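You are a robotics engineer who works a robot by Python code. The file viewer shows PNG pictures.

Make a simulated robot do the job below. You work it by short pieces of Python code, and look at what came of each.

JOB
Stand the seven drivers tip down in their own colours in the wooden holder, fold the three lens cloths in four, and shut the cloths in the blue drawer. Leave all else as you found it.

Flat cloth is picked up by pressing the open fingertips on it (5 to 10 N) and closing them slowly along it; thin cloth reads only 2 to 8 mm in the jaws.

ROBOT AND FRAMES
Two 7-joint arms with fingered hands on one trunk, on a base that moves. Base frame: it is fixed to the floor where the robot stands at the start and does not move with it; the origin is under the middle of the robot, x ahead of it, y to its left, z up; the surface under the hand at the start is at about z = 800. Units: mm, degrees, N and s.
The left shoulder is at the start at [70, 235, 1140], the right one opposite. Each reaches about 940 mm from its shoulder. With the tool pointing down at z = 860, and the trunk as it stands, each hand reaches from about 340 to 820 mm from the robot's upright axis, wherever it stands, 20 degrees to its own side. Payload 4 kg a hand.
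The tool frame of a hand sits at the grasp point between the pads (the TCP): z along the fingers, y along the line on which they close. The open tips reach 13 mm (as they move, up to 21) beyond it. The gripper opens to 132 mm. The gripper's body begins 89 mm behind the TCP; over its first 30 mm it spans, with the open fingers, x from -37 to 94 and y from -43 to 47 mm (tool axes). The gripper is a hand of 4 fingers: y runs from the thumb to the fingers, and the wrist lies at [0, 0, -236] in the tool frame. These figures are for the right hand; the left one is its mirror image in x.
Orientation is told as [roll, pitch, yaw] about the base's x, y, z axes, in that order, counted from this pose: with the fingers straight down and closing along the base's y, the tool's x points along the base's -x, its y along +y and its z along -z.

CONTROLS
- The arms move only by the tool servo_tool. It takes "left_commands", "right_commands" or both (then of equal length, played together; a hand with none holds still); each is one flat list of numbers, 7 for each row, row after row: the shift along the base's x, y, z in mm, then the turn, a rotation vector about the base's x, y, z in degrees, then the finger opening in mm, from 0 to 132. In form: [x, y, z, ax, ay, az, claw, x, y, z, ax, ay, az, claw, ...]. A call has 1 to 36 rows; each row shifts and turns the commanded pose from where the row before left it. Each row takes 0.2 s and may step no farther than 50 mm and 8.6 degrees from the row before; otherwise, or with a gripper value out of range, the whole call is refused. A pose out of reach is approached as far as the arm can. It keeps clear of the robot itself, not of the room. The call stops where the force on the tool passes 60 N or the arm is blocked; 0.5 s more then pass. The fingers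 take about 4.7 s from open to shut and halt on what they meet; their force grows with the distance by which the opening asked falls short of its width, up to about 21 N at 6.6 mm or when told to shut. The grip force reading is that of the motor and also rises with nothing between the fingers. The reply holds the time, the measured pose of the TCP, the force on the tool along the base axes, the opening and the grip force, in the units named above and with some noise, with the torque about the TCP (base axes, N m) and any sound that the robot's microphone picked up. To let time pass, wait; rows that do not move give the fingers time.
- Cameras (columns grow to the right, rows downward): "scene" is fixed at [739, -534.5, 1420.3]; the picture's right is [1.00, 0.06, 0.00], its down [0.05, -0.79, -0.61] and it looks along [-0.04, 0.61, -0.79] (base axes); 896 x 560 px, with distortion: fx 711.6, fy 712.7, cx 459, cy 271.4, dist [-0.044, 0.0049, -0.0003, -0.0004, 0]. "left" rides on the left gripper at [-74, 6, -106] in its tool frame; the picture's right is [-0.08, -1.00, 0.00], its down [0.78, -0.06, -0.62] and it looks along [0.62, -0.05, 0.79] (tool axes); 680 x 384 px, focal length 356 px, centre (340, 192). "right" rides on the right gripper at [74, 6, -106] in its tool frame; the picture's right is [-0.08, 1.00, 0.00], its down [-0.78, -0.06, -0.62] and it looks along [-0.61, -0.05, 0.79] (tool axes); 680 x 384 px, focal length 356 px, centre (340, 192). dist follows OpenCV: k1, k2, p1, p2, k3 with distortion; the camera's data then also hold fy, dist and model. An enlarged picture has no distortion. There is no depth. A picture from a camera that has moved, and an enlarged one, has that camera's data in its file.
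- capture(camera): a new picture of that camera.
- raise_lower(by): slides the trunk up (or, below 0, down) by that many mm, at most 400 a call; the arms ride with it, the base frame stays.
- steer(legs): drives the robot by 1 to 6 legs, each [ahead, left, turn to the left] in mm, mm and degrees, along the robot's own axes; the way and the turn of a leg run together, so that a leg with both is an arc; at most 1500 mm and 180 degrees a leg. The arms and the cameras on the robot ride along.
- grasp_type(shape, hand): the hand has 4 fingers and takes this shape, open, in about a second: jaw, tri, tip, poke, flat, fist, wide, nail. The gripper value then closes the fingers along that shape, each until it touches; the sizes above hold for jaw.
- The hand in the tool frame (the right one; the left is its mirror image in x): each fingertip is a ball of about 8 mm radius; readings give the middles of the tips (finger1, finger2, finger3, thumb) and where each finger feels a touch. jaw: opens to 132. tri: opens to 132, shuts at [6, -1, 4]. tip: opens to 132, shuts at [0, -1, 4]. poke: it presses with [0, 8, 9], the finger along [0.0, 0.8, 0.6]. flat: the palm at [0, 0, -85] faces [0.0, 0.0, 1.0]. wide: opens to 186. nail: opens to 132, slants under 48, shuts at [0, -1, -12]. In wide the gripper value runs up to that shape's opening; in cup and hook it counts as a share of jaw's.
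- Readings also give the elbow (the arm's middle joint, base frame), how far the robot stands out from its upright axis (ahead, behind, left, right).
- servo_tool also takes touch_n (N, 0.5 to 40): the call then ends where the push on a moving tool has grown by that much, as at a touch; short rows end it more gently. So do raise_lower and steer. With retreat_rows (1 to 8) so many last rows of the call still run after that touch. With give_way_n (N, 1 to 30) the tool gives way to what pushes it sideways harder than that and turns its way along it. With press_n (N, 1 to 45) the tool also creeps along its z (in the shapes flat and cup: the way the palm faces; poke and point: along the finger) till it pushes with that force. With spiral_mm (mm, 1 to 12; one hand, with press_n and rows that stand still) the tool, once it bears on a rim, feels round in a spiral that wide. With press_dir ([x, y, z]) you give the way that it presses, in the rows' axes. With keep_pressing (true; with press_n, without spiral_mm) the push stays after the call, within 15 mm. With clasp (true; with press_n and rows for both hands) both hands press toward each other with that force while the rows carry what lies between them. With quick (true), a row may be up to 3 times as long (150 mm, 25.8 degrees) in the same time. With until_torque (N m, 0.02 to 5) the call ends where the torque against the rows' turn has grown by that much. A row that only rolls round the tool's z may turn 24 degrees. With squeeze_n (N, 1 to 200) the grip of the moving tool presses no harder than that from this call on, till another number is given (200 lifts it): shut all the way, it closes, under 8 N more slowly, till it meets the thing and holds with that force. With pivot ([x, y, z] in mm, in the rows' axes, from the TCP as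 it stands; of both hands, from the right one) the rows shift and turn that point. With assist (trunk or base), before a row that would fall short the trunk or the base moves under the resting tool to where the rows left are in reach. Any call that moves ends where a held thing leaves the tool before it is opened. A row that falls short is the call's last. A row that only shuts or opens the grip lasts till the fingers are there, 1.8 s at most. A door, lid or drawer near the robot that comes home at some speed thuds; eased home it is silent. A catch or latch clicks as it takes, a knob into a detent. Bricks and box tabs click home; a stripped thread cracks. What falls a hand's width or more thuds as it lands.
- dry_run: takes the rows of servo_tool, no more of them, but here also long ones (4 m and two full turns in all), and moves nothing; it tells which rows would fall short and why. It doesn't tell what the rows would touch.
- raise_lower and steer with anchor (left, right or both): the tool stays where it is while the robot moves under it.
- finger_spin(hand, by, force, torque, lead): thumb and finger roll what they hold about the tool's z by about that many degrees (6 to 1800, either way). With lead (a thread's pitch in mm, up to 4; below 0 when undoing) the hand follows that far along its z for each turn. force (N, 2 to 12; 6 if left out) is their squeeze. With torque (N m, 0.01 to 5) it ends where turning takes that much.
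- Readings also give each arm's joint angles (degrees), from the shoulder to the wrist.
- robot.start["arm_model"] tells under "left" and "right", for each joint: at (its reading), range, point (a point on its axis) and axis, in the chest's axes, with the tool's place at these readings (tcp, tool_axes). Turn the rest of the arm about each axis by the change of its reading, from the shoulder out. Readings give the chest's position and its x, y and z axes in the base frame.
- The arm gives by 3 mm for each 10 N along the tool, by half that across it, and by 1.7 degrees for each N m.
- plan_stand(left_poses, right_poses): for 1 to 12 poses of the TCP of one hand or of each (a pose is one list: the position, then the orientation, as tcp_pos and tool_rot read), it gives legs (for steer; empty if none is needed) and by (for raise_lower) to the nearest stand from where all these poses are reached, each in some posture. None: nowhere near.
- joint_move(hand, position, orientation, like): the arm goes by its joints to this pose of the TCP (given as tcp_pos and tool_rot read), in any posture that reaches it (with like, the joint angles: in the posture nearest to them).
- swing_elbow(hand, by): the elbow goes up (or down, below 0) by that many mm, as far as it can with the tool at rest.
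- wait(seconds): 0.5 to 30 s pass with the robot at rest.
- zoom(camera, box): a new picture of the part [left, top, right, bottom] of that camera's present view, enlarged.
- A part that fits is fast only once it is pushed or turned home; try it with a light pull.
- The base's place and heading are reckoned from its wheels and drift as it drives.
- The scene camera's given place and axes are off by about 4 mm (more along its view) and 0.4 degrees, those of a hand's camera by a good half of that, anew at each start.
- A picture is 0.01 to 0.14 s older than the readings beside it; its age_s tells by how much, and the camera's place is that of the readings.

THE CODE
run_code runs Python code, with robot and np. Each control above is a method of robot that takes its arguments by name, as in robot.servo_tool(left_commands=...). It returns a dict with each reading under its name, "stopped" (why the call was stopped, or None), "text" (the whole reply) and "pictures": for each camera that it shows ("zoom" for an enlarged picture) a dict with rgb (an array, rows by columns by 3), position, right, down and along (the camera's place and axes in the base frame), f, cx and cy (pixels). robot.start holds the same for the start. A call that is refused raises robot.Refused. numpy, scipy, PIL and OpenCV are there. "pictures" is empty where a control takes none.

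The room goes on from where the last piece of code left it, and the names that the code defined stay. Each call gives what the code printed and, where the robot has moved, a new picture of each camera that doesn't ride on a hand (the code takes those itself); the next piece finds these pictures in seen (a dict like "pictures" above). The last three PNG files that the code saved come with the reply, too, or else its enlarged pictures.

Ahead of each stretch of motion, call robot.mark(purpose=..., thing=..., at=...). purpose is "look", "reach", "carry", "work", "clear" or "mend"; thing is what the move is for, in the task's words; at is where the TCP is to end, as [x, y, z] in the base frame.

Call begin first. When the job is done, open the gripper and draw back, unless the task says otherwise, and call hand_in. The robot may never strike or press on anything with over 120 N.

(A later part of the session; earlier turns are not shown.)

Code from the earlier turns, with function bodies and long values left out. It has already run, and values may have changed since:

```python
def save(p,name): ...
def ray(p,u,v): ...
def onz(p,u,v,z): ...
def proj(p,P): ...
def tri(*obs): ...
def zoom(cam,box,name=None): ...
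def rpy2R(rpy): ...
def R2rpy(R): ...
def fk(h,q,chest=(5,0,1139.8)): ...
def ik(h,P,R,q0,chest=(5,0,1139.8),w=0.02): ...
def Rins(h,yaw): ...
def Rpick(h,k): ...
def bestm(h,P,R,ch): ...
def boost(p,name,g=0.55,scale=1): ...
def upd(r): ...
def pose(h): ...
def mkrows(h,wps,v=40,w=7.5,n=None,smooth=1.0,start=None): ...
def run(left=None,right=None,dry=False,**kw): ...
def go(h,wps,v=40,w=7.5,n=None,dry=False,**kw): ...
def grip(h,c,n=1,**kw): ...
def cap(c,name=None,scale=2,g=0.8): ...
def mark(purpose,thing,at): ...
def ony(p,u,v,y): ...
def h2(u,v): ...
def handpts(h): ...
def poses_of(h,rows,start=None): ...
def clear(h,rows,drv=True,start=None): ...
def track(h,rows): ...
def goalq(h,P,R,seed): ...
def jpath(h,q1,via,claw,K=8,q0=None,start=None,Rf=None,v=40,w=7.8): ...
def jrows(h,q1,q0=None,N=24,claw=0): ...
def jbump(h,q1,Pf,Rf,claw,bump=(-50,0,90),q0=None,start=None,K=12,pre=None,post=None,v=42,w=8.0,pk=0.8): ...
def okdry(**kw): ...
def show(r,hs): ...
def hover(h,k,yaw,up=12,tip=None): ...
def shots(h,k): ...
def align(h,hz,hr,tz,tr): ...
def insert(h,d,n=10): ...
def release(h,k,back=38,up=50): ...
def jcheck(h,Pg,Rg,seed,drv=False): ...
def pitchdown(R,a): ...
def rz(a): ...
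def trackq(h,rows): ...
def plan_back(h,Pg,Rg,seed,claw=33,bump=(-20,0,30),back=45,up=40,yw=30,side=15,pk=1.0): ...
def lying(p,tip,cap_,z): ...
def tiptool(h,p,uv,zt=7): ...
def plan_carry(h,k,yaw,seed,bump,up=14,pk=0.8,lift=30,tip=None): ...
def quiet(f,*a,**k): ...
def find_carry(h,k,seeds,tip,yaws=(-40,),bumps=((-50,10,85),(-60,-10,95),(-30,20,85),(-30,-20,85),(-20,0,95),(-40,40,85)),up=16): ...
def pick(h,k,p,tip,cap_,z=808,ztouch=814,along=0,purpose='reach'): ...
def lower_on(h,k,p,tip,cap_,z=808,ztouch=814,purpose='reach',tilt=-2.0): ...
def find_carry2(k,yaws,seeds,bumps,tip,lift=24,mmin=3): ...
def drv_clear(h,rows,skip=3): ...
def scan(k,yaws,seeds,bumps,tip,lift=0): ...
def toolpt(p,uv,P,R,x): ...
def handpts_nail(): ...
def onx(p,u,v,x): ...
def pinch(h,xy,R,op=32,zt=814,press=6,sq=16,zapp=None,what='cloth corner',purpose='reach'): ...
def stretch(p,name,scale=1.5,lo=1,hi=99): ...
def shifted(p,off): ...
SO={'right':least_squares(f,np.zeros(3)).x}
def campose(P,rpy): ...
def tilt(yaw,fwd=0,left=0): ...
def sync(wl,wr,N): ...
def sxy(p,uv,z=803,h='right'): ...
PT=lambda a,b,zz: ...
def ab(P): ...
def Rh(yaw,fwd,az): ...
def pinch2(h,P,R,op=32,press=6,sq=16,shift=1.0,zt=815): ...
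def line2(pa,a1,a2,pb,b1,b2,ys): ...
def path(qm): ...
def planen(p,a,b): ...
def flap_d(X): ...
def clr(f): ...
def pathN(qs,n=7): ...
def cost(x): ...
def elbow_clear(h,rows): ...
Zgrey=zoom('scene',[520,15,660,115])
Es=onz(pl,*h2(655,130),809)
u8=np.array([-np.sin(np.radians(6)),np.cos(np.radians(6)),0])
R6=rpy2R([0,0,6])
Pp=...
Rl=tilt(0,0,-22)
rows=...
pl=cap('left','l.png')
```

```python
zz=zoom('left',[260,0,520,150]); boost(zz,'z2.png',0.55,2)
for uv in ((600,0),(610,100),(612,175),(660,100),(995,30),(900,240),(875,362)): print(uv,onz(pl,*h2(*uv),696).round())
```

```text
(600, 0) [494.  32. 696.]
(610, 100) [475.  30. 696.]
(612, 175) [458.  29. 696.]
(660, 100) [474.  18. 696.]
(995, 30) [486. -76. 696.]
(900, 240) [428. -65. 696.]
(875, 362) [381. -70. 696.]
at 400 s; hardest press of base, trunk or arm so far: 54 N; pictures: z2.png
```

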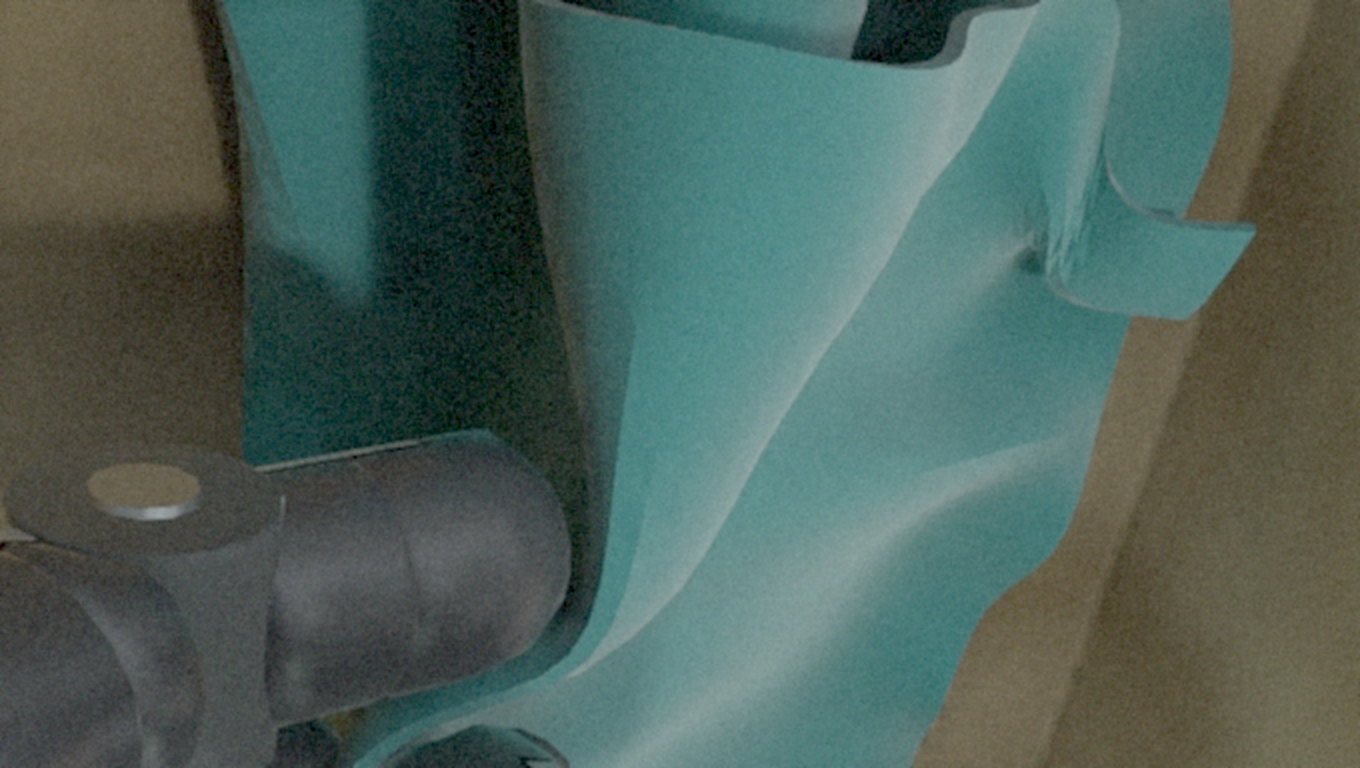

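```python
Rl=tilt(0,0,-25)
mark('mend','teal cloth',[447,30,725])
rows=mkrows('left',[([447,10,800],Rl,0),([447,-45,868],Rl,0),([447,-110,882],Rl,0),([447,-122,838],Rl,0)],v=24)
rows2=mkrows('left',[([447,-60,820],Rl,0),([447,-18,795],Rl,0),([447,4,768],Rl,0)],v=14,start=(np.array([447,-122,838.]),Rl))
if okdry(left=np.vstack([rows,rows2])):
    r=run(left=rows); boost(zoom('scene',[130,200,330,380]),'z0.png',0.7,1)
    if not r['stopped']: r=run(left=rows2)
pl=cap('left','l.png'); z=zoom('scene',[150,200,330,340],'z1.png')
```

```text
every row is in reach
left fingertips at the last pose, as now bent (base frame): [[470.0, 3.0, 766.0], [447.0, 12.0, 757.0], [424.0, 3.0, 766.0], [447.0, 0.0, 768.0]]
t 403.2 stopped: None
  left [446.9, -122.7, 837.9] [-25.0, -0.4, 0.0] F [-0.3, 0.2, 0.1] op 0.0 g 15.9 q [108, 10, -111, 119, -42, -2, -72] el [477, 269, 1234]
t 407.1 stopped: None
  left [446.2, 4.1, 768.6] [-25.2, -0.3, -0.1] F [-0.1, 0.1, 0.1] op 0.0 g 15.9 q [103, 29, -124, 128, -36, -9, -89] el [457, 384, 1192]
at 407 s; hardest press of base, trunk or arm so far: 54 N; pictures: scene, z0.png, l.png, z1.png
```

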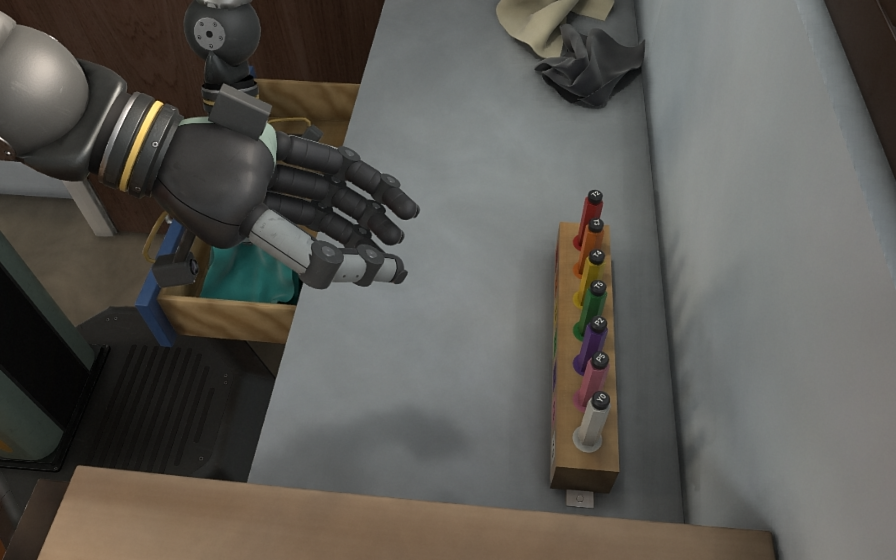

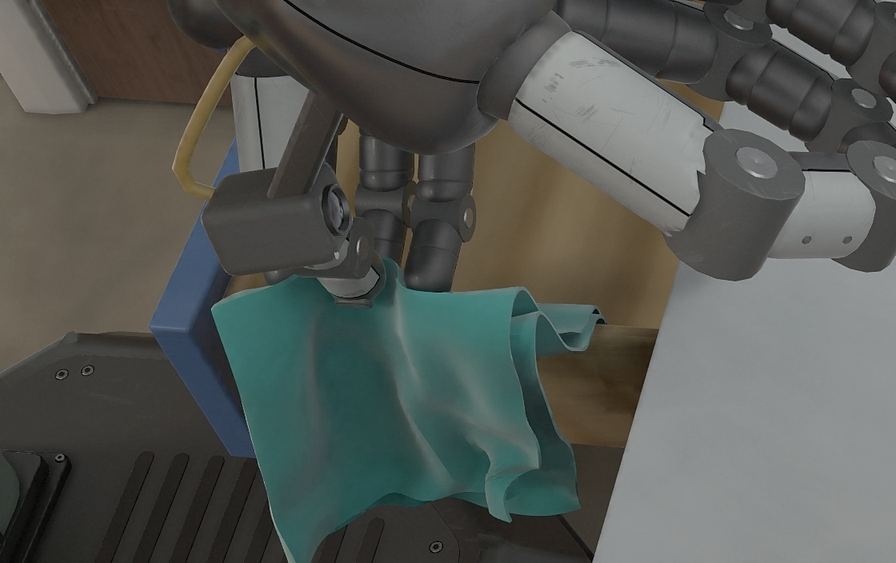

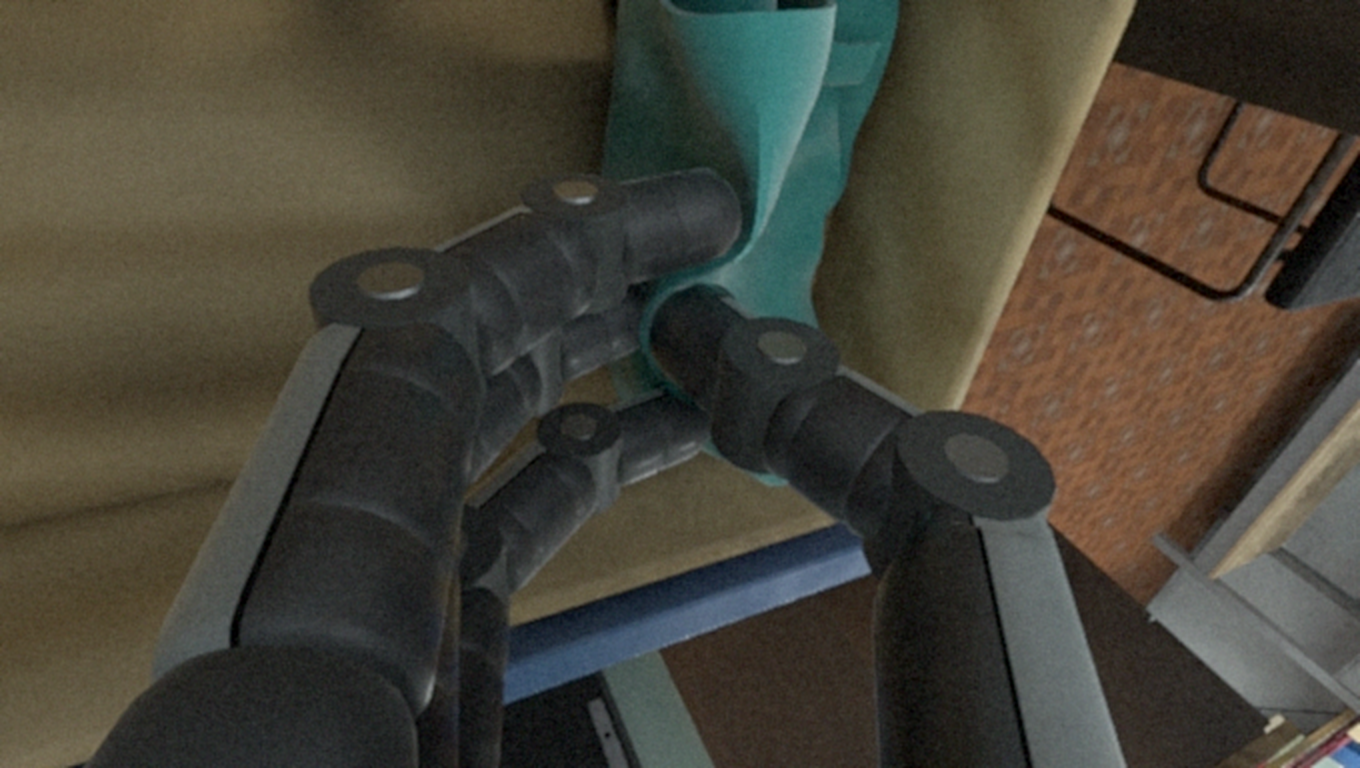

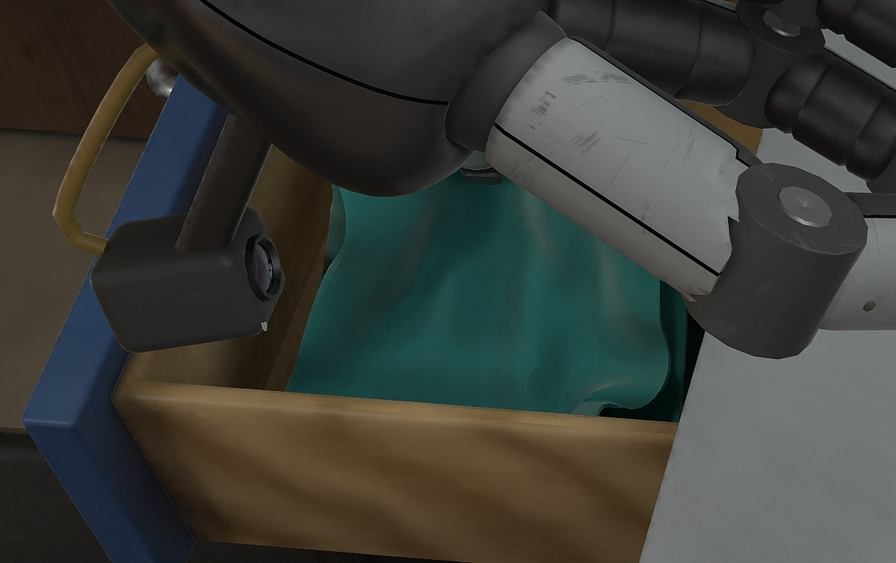

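```python
zz=zoom('left',[260,0,480,125]); boost(zz,'z2.png',0.5,2)
for uv in ((620,0),(605,170),(612,385),(895,30),(812,300)): print(uv,onz(pl,*h2(*uv),696).round(),onz(pl,*h2(*uv),715).round())
```

```text
(620, 0) [489. -11. 696.] [492.  -3. 715.]
(605, 170) [450.  -8. 696.] [458.  -0. 715.]
(612, 385) [380. -11. 696.] [396.  -3. 715.]
(895, 30) [481. -91. 696.] [486. -74. 715.]
(812, 300) [397. -83. 696.] [411. -67. 715.]
at 407 s; hardest press of base, trunk or arm so far: 54 N; pictures: z2.png
```

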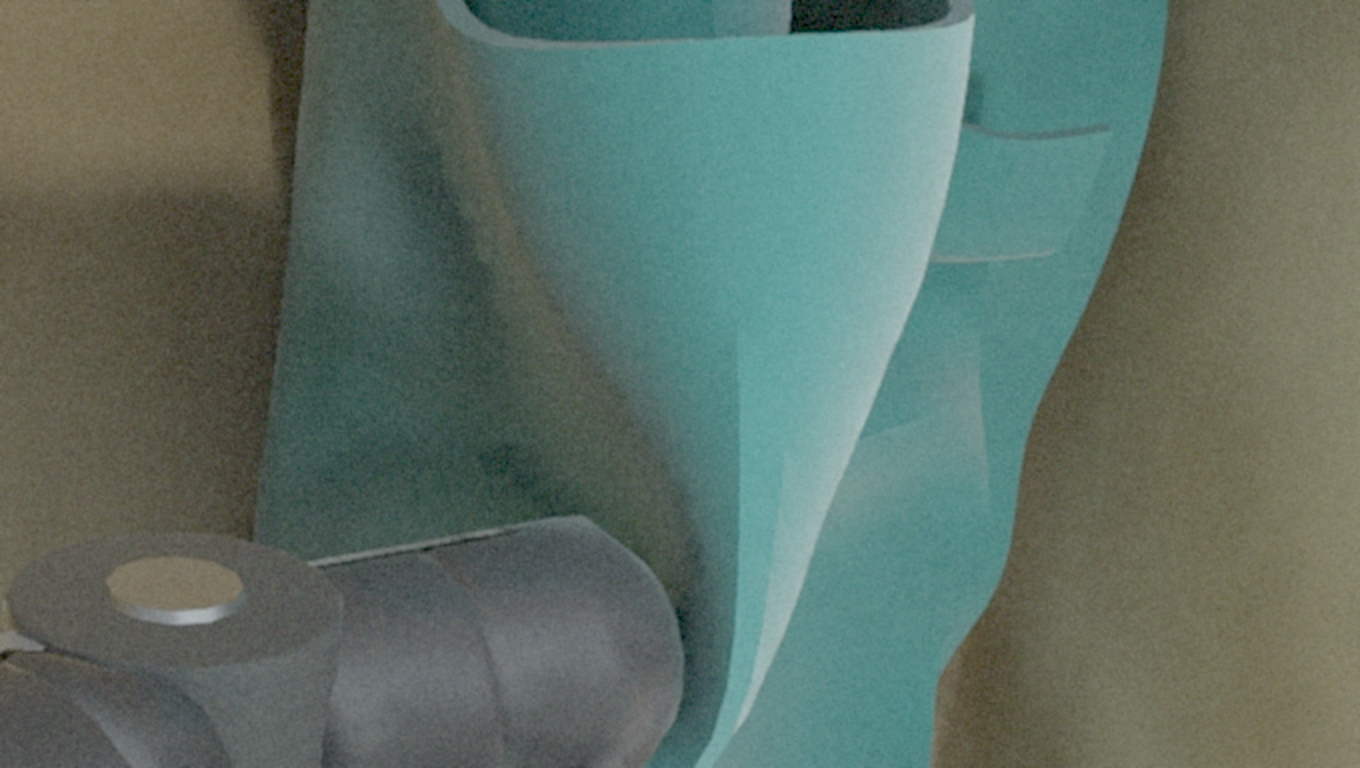

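```python
mark('carry','teal cloth',[447,245,722])
rows=mkrows('left',[([447,35,758],Rl,0),([447,75,742],tilt(0,0,-22),0)],v=14)
if okdry(left=rows): r=run(left=rows)
pl=cap('left','l.png',g=0.6); z=zoom('scene',[150,150,350,340],'z1.png')
```

```text
every row is in reach
left fingertips at the last pose, as now bent (base frame): [[471.0, 73.0, 739.0], [448.0, 85.0, 731.0], [425.0, 73.0, 739.0], [448.0, 71.0, 741.0]]
t 409.5 stopped: None
  left [447.8, 74.7, 741.3] [-21.7, 0.3, 0.0] F [-0.1, 0.6, 0.3] op 0.0 g 16.1 q [101, 38, -126, 129, -39, -8, -99] el [430, 437, 1172]
at 410 s; hardest press of base, trunk or arm so far: 54 N; pictures: scene, l.png, z1.png
```

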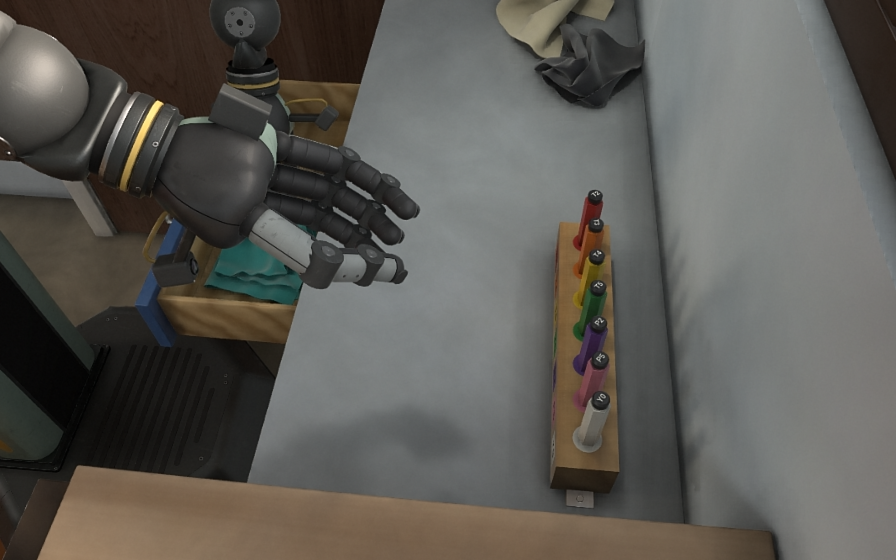

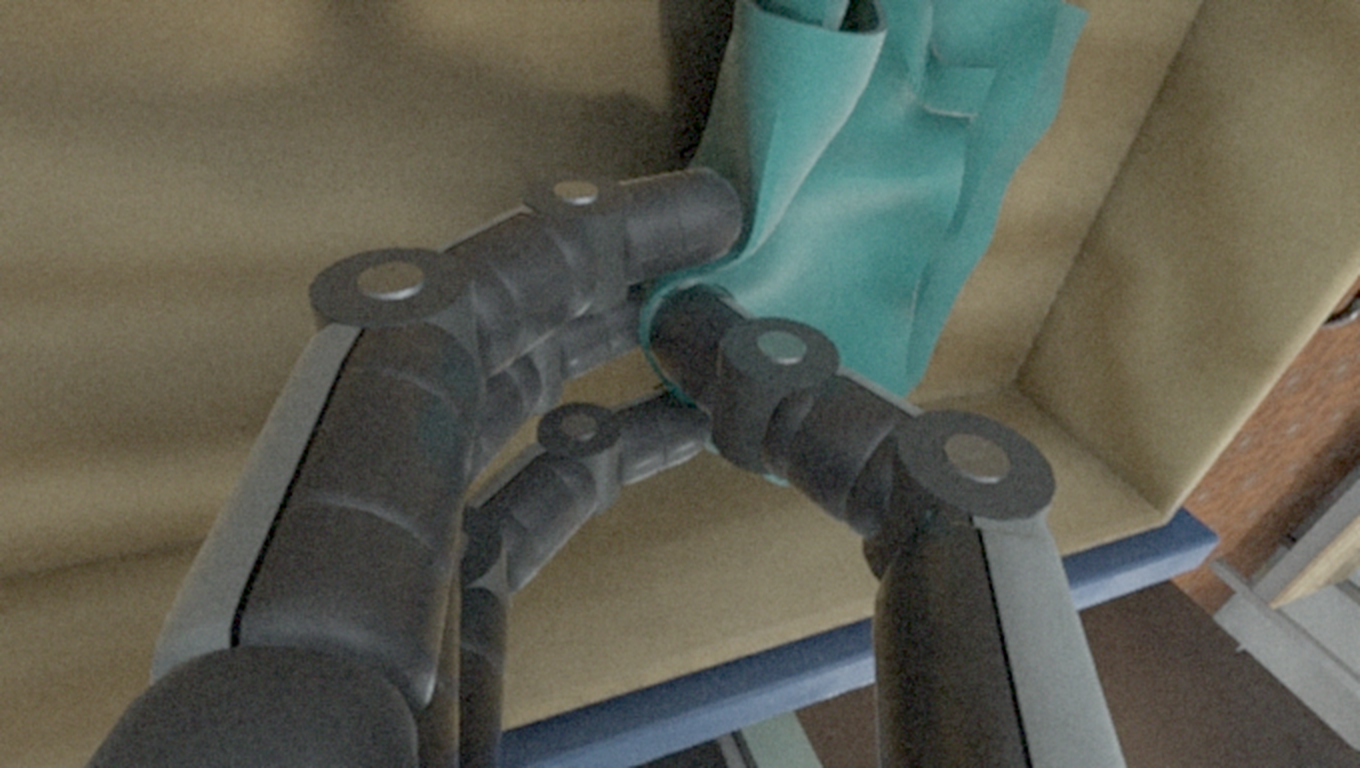

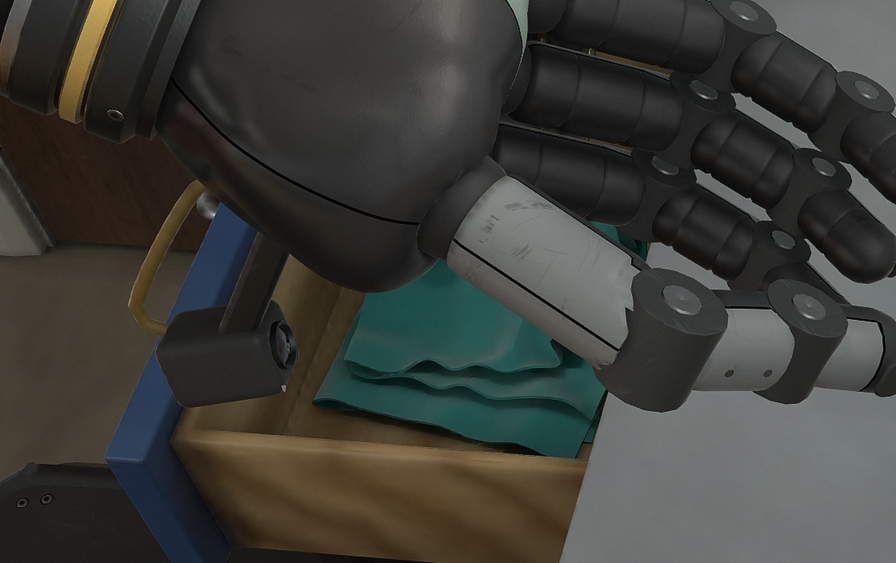

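```python
rows=mkrows('left',[([452,140,728],tilt(0,0,-14),0),([456,200,720],tilt(0,0,-5),0),([458,238,716],tilt(0,0,0),0)],v=18)
if okdry(left=rows) and elbow_clear('left',rows)>25: r=run(left=rows)
pl=cap('left','l.png',g=0.6); z=zoom('scene',[200,60,400,220],'z1.png')
```

```text
every row is in reach
left fingertips at the last pose, as now bent (base frame): [[481.0, 237.0, 714.0], [458.0, 251.0, 710.0], [435.0, 237.0, 714.0], [458.0, 234.0, 715.0]]
elbow: flap 643 left wall 84 q end [ 107.   42. -137.  126.  -54.   -8. -104.] [ 407.  459. 1198.]
t 412.4 stopped: None
  left [457.7, 236.7, 716.0] [-0.3, -0.5, 0.0] F [-0.2, -0.3, 0.7] op 0.0 g 16.1 q [98, 48, -124, 127, -63, -12, -106] el [394, 484, 1158]
at 412 s; hardest press of base, trunk or arm so far: 54 N; pictures: scene, l.png, z1.png
```

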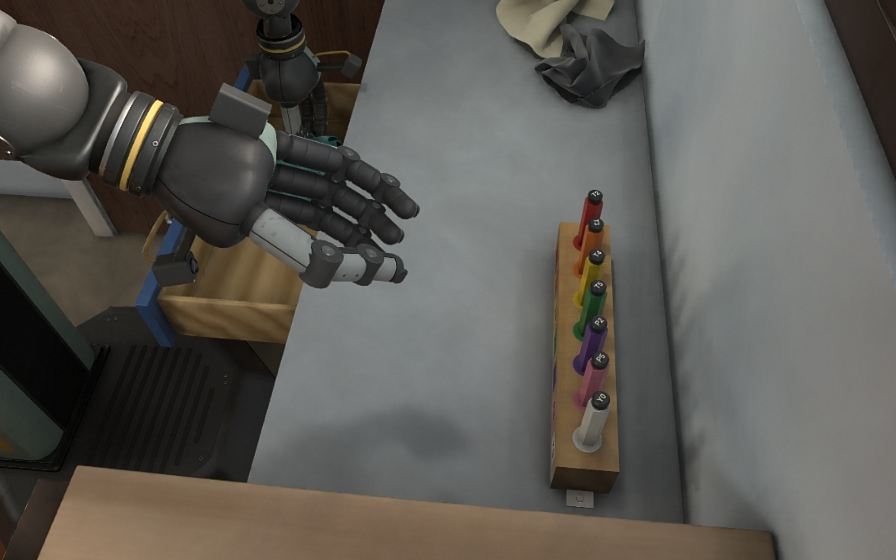

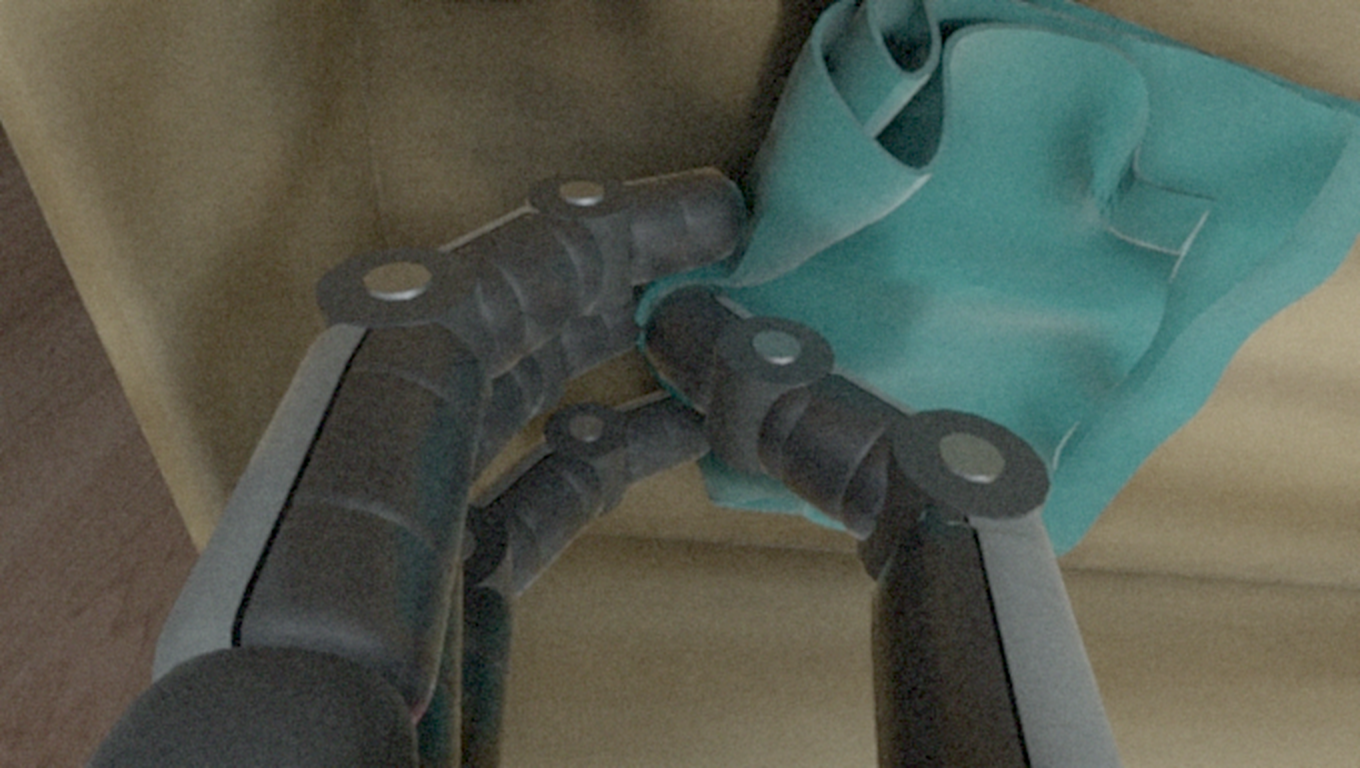

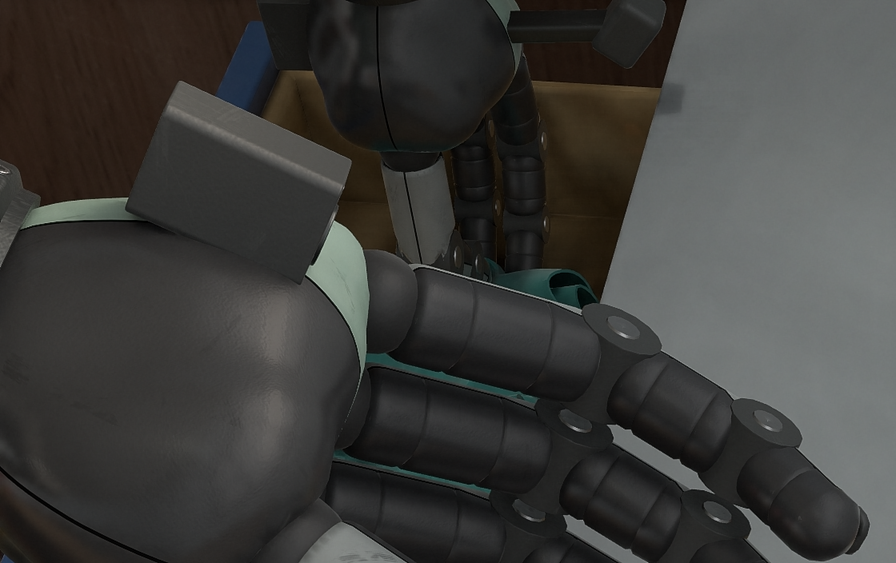

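```python
mark('clear','teal cloth',[458,232,800])
r=run(left=[[0,-1,1,0,0,0,10],[0,-1,2,0,0,0,20],[0,0,2,0,0,0,28],[0,0,0,0,0,0,28]])
pl0=cap('left','l0.png',g=0.6)
r=go('left',[([458,228,775],None,30)],v=20)
pl=cap('left','l.png',g=0.6); z=zoom('scene',[200,60,400,220],'z1.png')
```

```text
t 413.7 stopped: None
  left [457.8, 235.4, 721.1] [-0.3, -0.5, -0.1] F [0.2, 0.4, 0.1] op 27.0 g 0.0 q [99, 48, -124, 127, -64, -12, -105] el [394, 483, 1160]
t 415.1 stopped: None
  left [458.0, 228.8, 774.8] [-0.3, -0.5, 0.0] F [0.3, 0.1, -0.1] op 29.1 g 0.0 q [105, 49, -120, 132, -70, -5, -100] el [387, 486, 1189]
at 415 s; hardest press of base, trunk or arm so far: 54 N; pictures: scene, l0.png, l.png, z1.png
```

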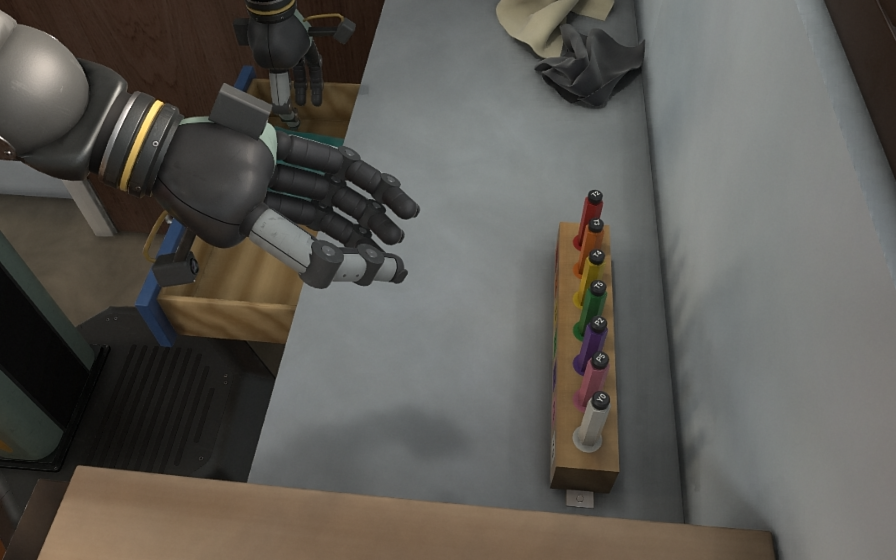

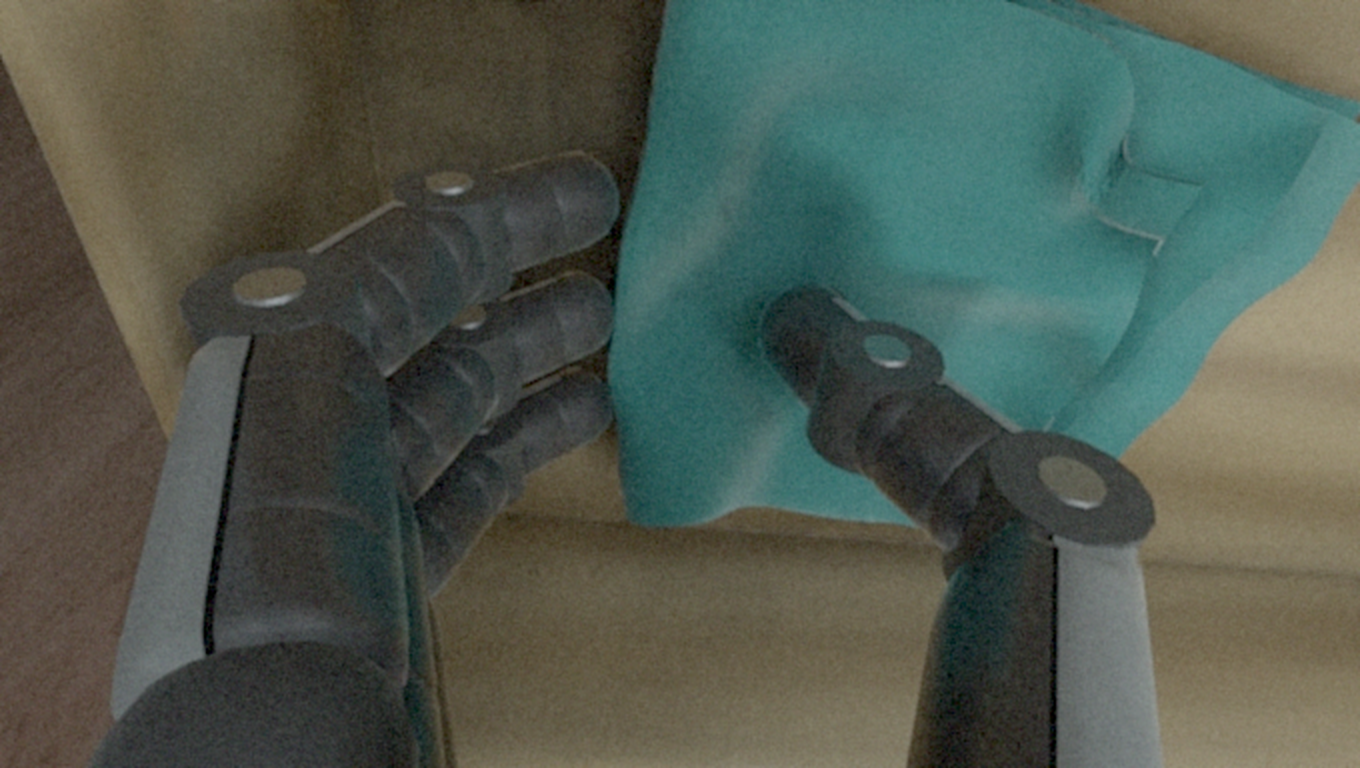

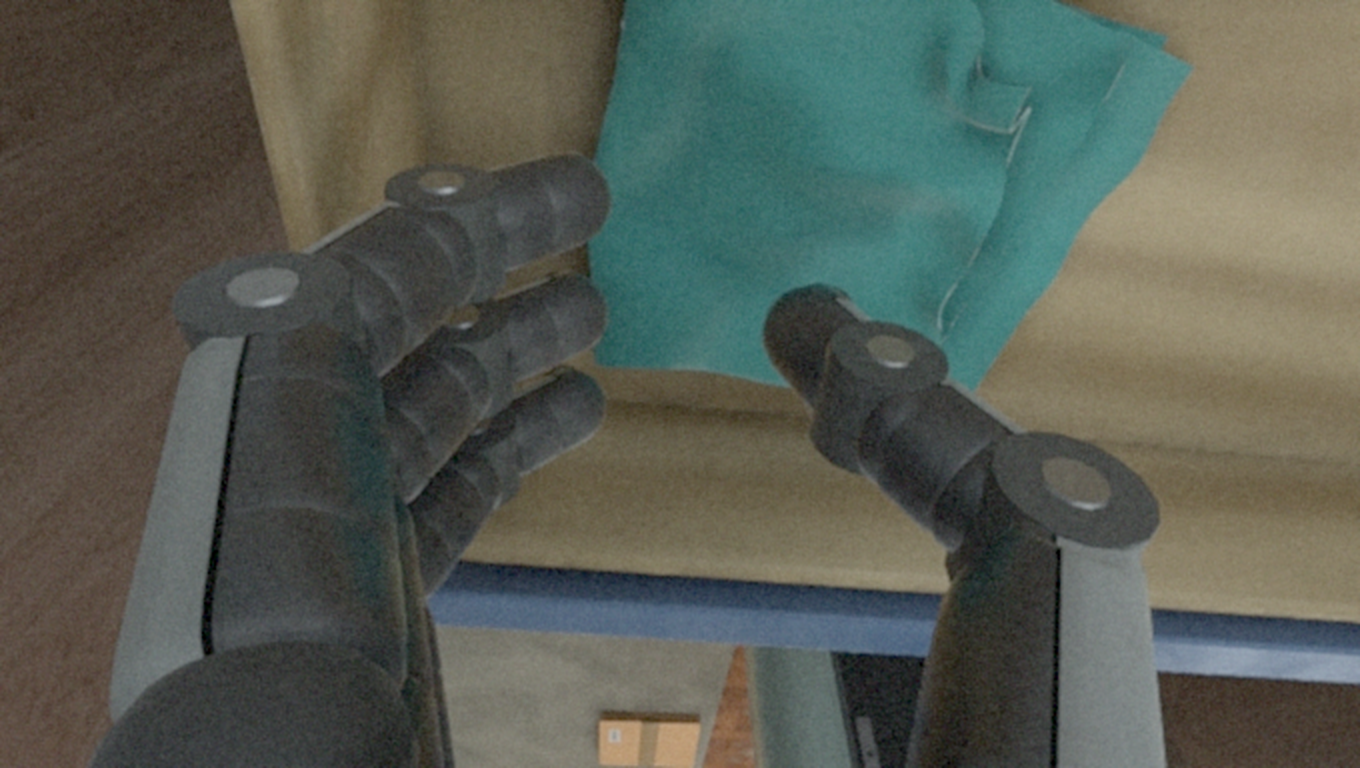

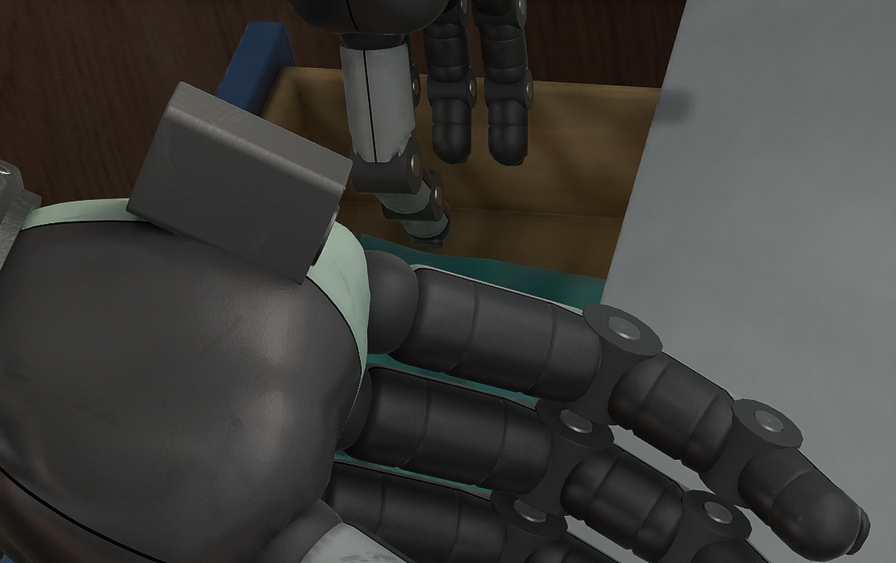

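```python
for nm,uv,zz_ in (('C',(1190,66),697),('D',(1165,37),695),('A',(1125,60),701),('B',(1030,90),712),('spine far',(625,5),700),('spine near',(598,362),700),('low end near',(978,388),696),('top end near',(941,330),704),('top end mid',(1005,190),704),('top far',(980,20),705)):
    print(nm,onz(pl,*h2(*uv),zz_).round())
print('B tri',tri((pl,*h2(1030,90)),(pl0,*h2(1202,186))))
zz=zoom('left',[420,0,620,130]); boost(zz,'z2.png',0.55,2)
```

```text
C [496. 108. 697.]
D [502. 116. 695.]
A [497. 126. 701.]
B [491. 152. 712.]
spine far [499. 245. 700.]
spine near [399. 251. 700.]
low end near [394. 126. 696.]
top end near [421. 149. 704.]
top end mid [464. 145. 704.]
top far [503. 165. 705.]
B tri (array([492.39, 154.37, 717.08]), [0.07, 0.07])
at 415 s; hardest press of base, trunk or arm so far: 54 N; pictures: z2.png
```

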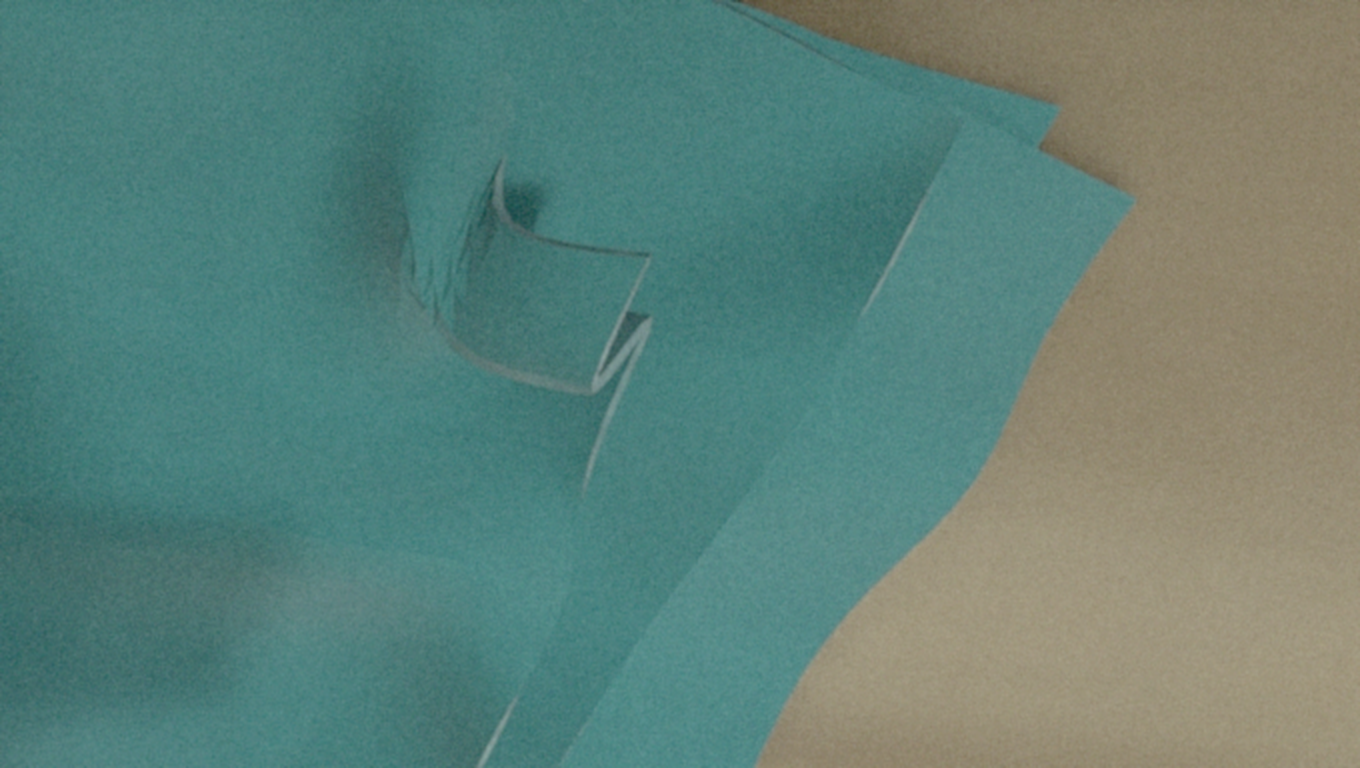

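```python
for nm,uv,zz_ in (('G2',(510,745),802),('ea',(400,660),802),('ea',(330,595),802),('ea',(275,540),802),('eb',(575,722),802),('curl',(565,712),820),('curl',(565,712),830),('fold',(725,770),808),('upper',(430,610),820),('upper',(430,610),835),('upper',(275,485),815),('edge',(800,585),835),('G1',(1130,207),850),('G1',(1130,207),870)):
    print(nm,sxy(Zgrey,(uv[0]/1.5,uv[1]/1.5),zz_,'left').round())
for yaw in (213,123):
    rows=mkrows('left',[([460,225,850],rpy2R([0,0,10]),30),([620,215,900],rpy2R([0,0,yaw/2]),30),([815,215,880],rpy2R([0,0,yaw]),30),([825,235,814],rpy2R([0,0,yaw]),30)])
    okdry(left=rows)
```

```text
G2 [833. 231. 802.]
ea [815. 252. 802.]
ea [804. 268. 802.]
ea [795. 282. 802.]
eb [844. 238. 802.]
curl [839. 217. 820.]
curl [837. 205. 830.]
fold [866. 220. 808.]
upper [818. 242. 820.]
upper [816. 222. 835.]
upper [794. 279. 815.]
edge [874. 232. 835.]
G1 [930. 314. 850.]
G1 [923. 284. 870.]
left hand would fall short: row 30, 31 (row 30: joint 3 at its end (1 is at the shoulder); short by 12.0 mm and 6.0 degrees; another posture of the arm reaches the last pose; with assist the robot looks for a place from which the rows are in reach)
left fingertips at the last pose, as now bent (base frame): [[817.0, 203.0, 809.0], [837.0, 215.0, 809.0], [857.0, 227.0, 809.0], [812.0, 254.0, 810.0]]
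left hand would fall short: row 18, 19, 20 (row 18: joint 3 at its end (1 is at the shoulder); short by 9.0 mm and 3.0 degrees; another posture of the arm reaches the last pose; with assist the robot looks for a place from which the rows are in reach)
left fingertips at the last pose, as now bent (base frame): [[794.0, 242.0, 809.0], [806.0, 222.0, 809.0], [819.0, 202.0, 809.0], [846.0, 247.0, 810.0]]
at 415 s; hardest press of base, trunk or arm so far: 54 N; pictures: scene
```

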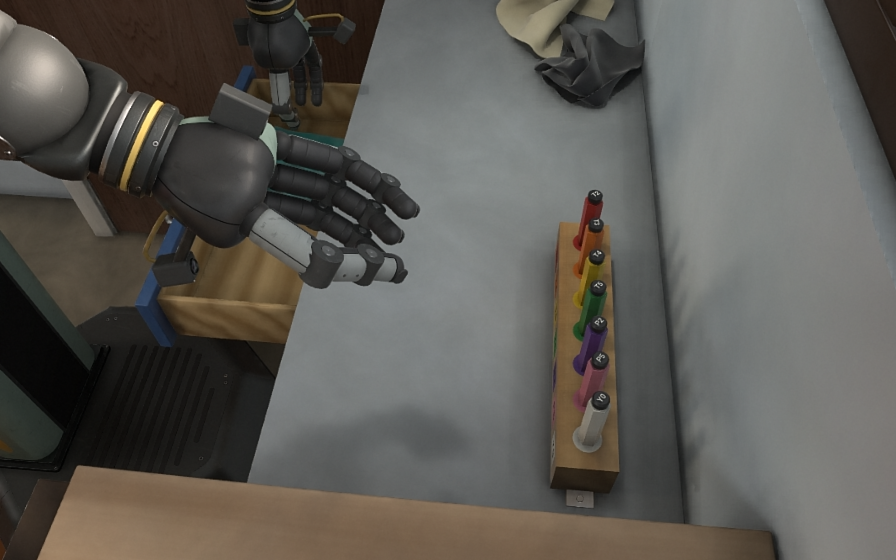

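```python
mark('reach','grey cloth',[825,235,814])
rows=mkrows('left',[([462,225,850],rpy2R([0,0,15]),30),([610,210,900],rpy2R([0,0,105]),30),([755,205,895],rpy2R([0,0,205]),30)],v=40,w=8.2)
if okdry(left=rows) and elbow_clear('left',rows)>20:
    r=run(left=rows)
    r=upd(robot.steer(legs=[[52,0,0]])); print(r['stopped'],r['robot x, y, heading'],pose('right')[0],pose('left')[0],'leant' in r['text'])
pl=cap('left','l.png',g=0.5); z=zoom('scene',[500,15,660,135]); boost(z,'z1.png',0.5,1.3)
```

```text
every row is in reach
left fingertips at the last pose, as now bent (base frame): [[744.0, 175.0, 890.0], [765.0, 183.0, 890.0], [786.0, 193.0, 891.0], [745.0, 226.0, 891.0]]
elbow: flap 611 left wall 57 q end [ 106.   12. -120.   48.  -81.   30.   59.] [ 476.  288. 1222.]
t 421.2 stopped: None
  left [755.8, 203.7, 895.4] [-0.1, 0.1, -155.1] F [-0.2, 0.1, 0.0] op 29.1 g 0.0 q [110, 13, -125, 54, -76, 33, 64] el [473, 293, 1237]
None [124.8, 5.7, -0.3] [ 715.1 -222.9 1038.6] [806.7 203.7 895.8] False
at 423 s; hardest press of base, trunk or arm so far: 54 N; pictures: scene, l.png, z1.png
```

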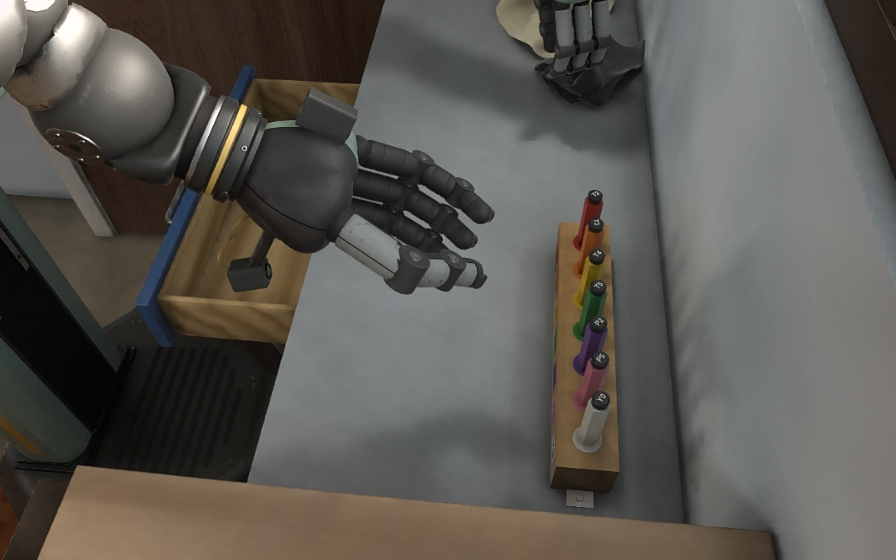

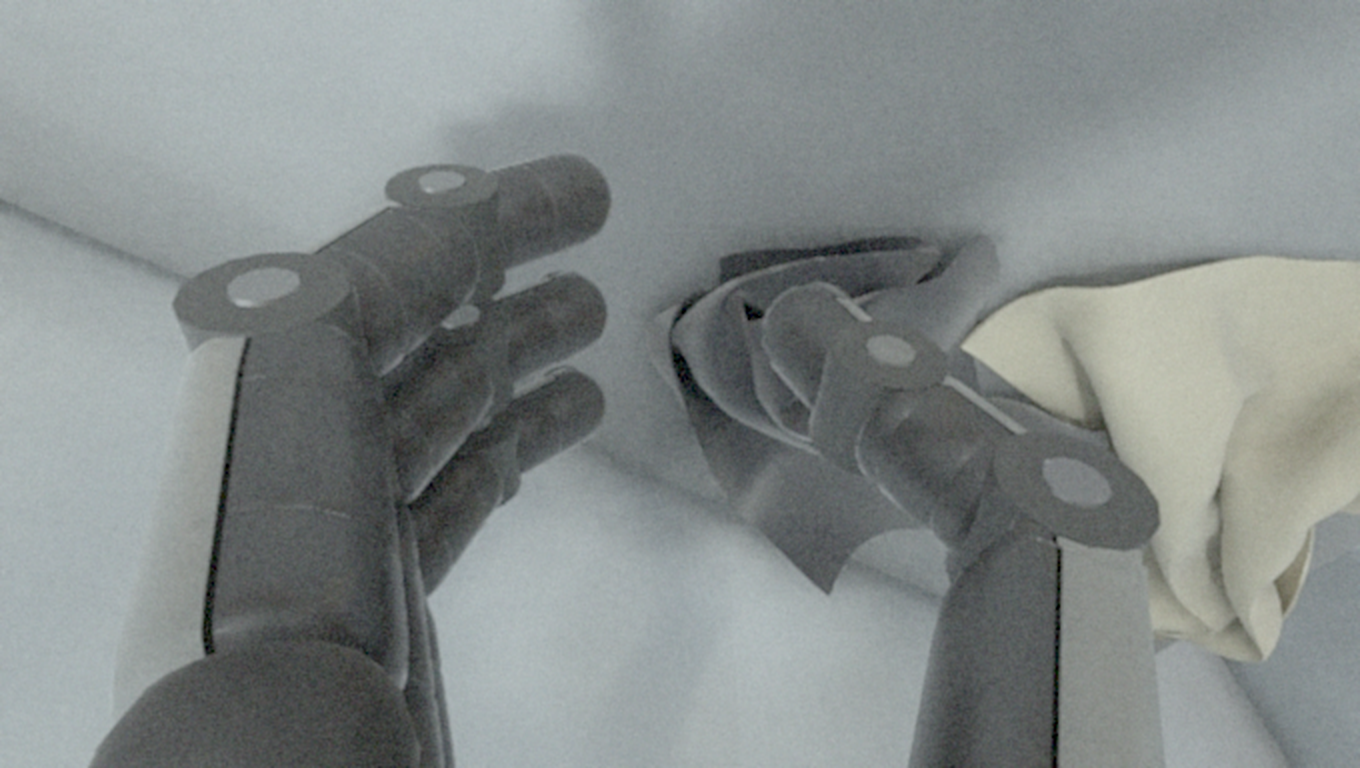

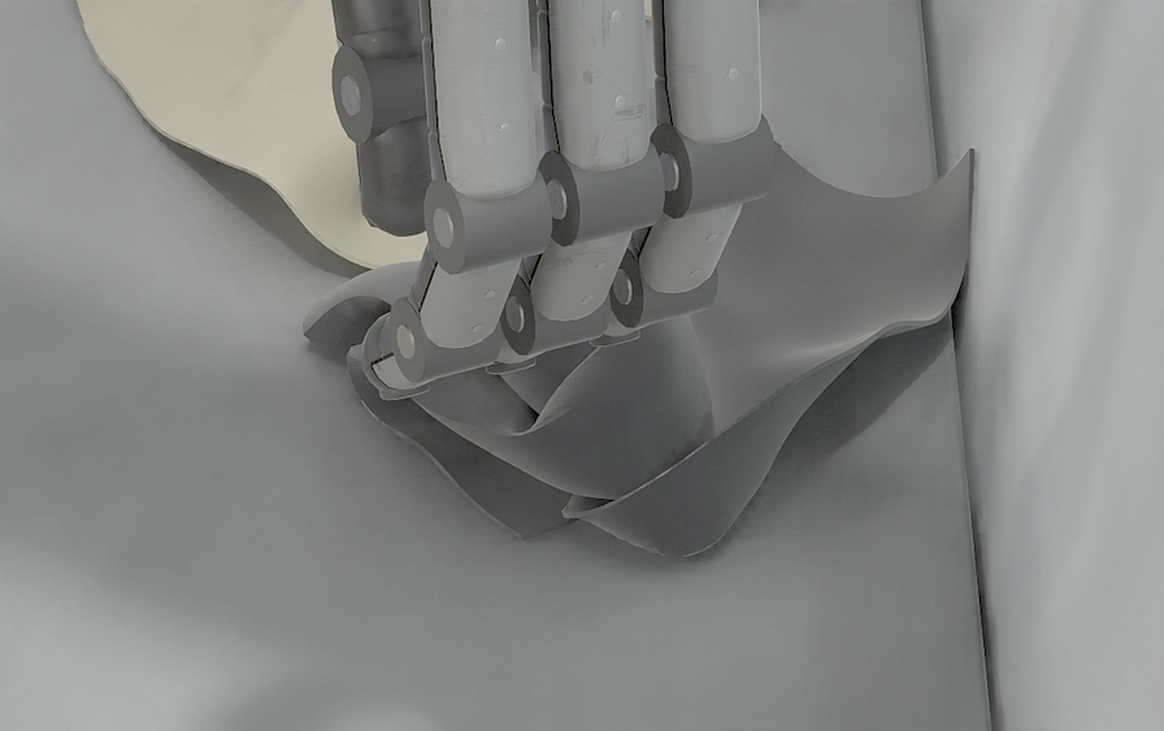

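```python
zz=zoom('left',[305,95,485,215]); boost(zz,'z2.png',0.4,2.2); print(np.array(zz['rgb']).shape)
zg=shifted(Zgrey,SO['left'])
print('G2',tri((pl,*h2(722,257)),(zg,510/1.5,745/1.5)))
print('G1',tri((pl,*h2(830,596)),(zg,1130/1.5,207/1.5)))
print('curl',tri((pl,*h2(652,322)),(zg,565/1.5,712/1.5)))
print('beige corner',onz(pl,*h2(961,347),803))
```

```text
(384, 680, 3)
G2 (array([831.48, 232.95, 799.49]), [1.85, 1.85])
G1 (array([938.67, 352.32, 820.83]), [3.39, 3.39])
curl (array([841.58, 214.86, 825.65]), [4.43, 4.43])
beige corner [817.68 320.09 803.  ]
at 423 s; hardest press of base, trunk or arm so far: 54 N; pictures: z2.png
```

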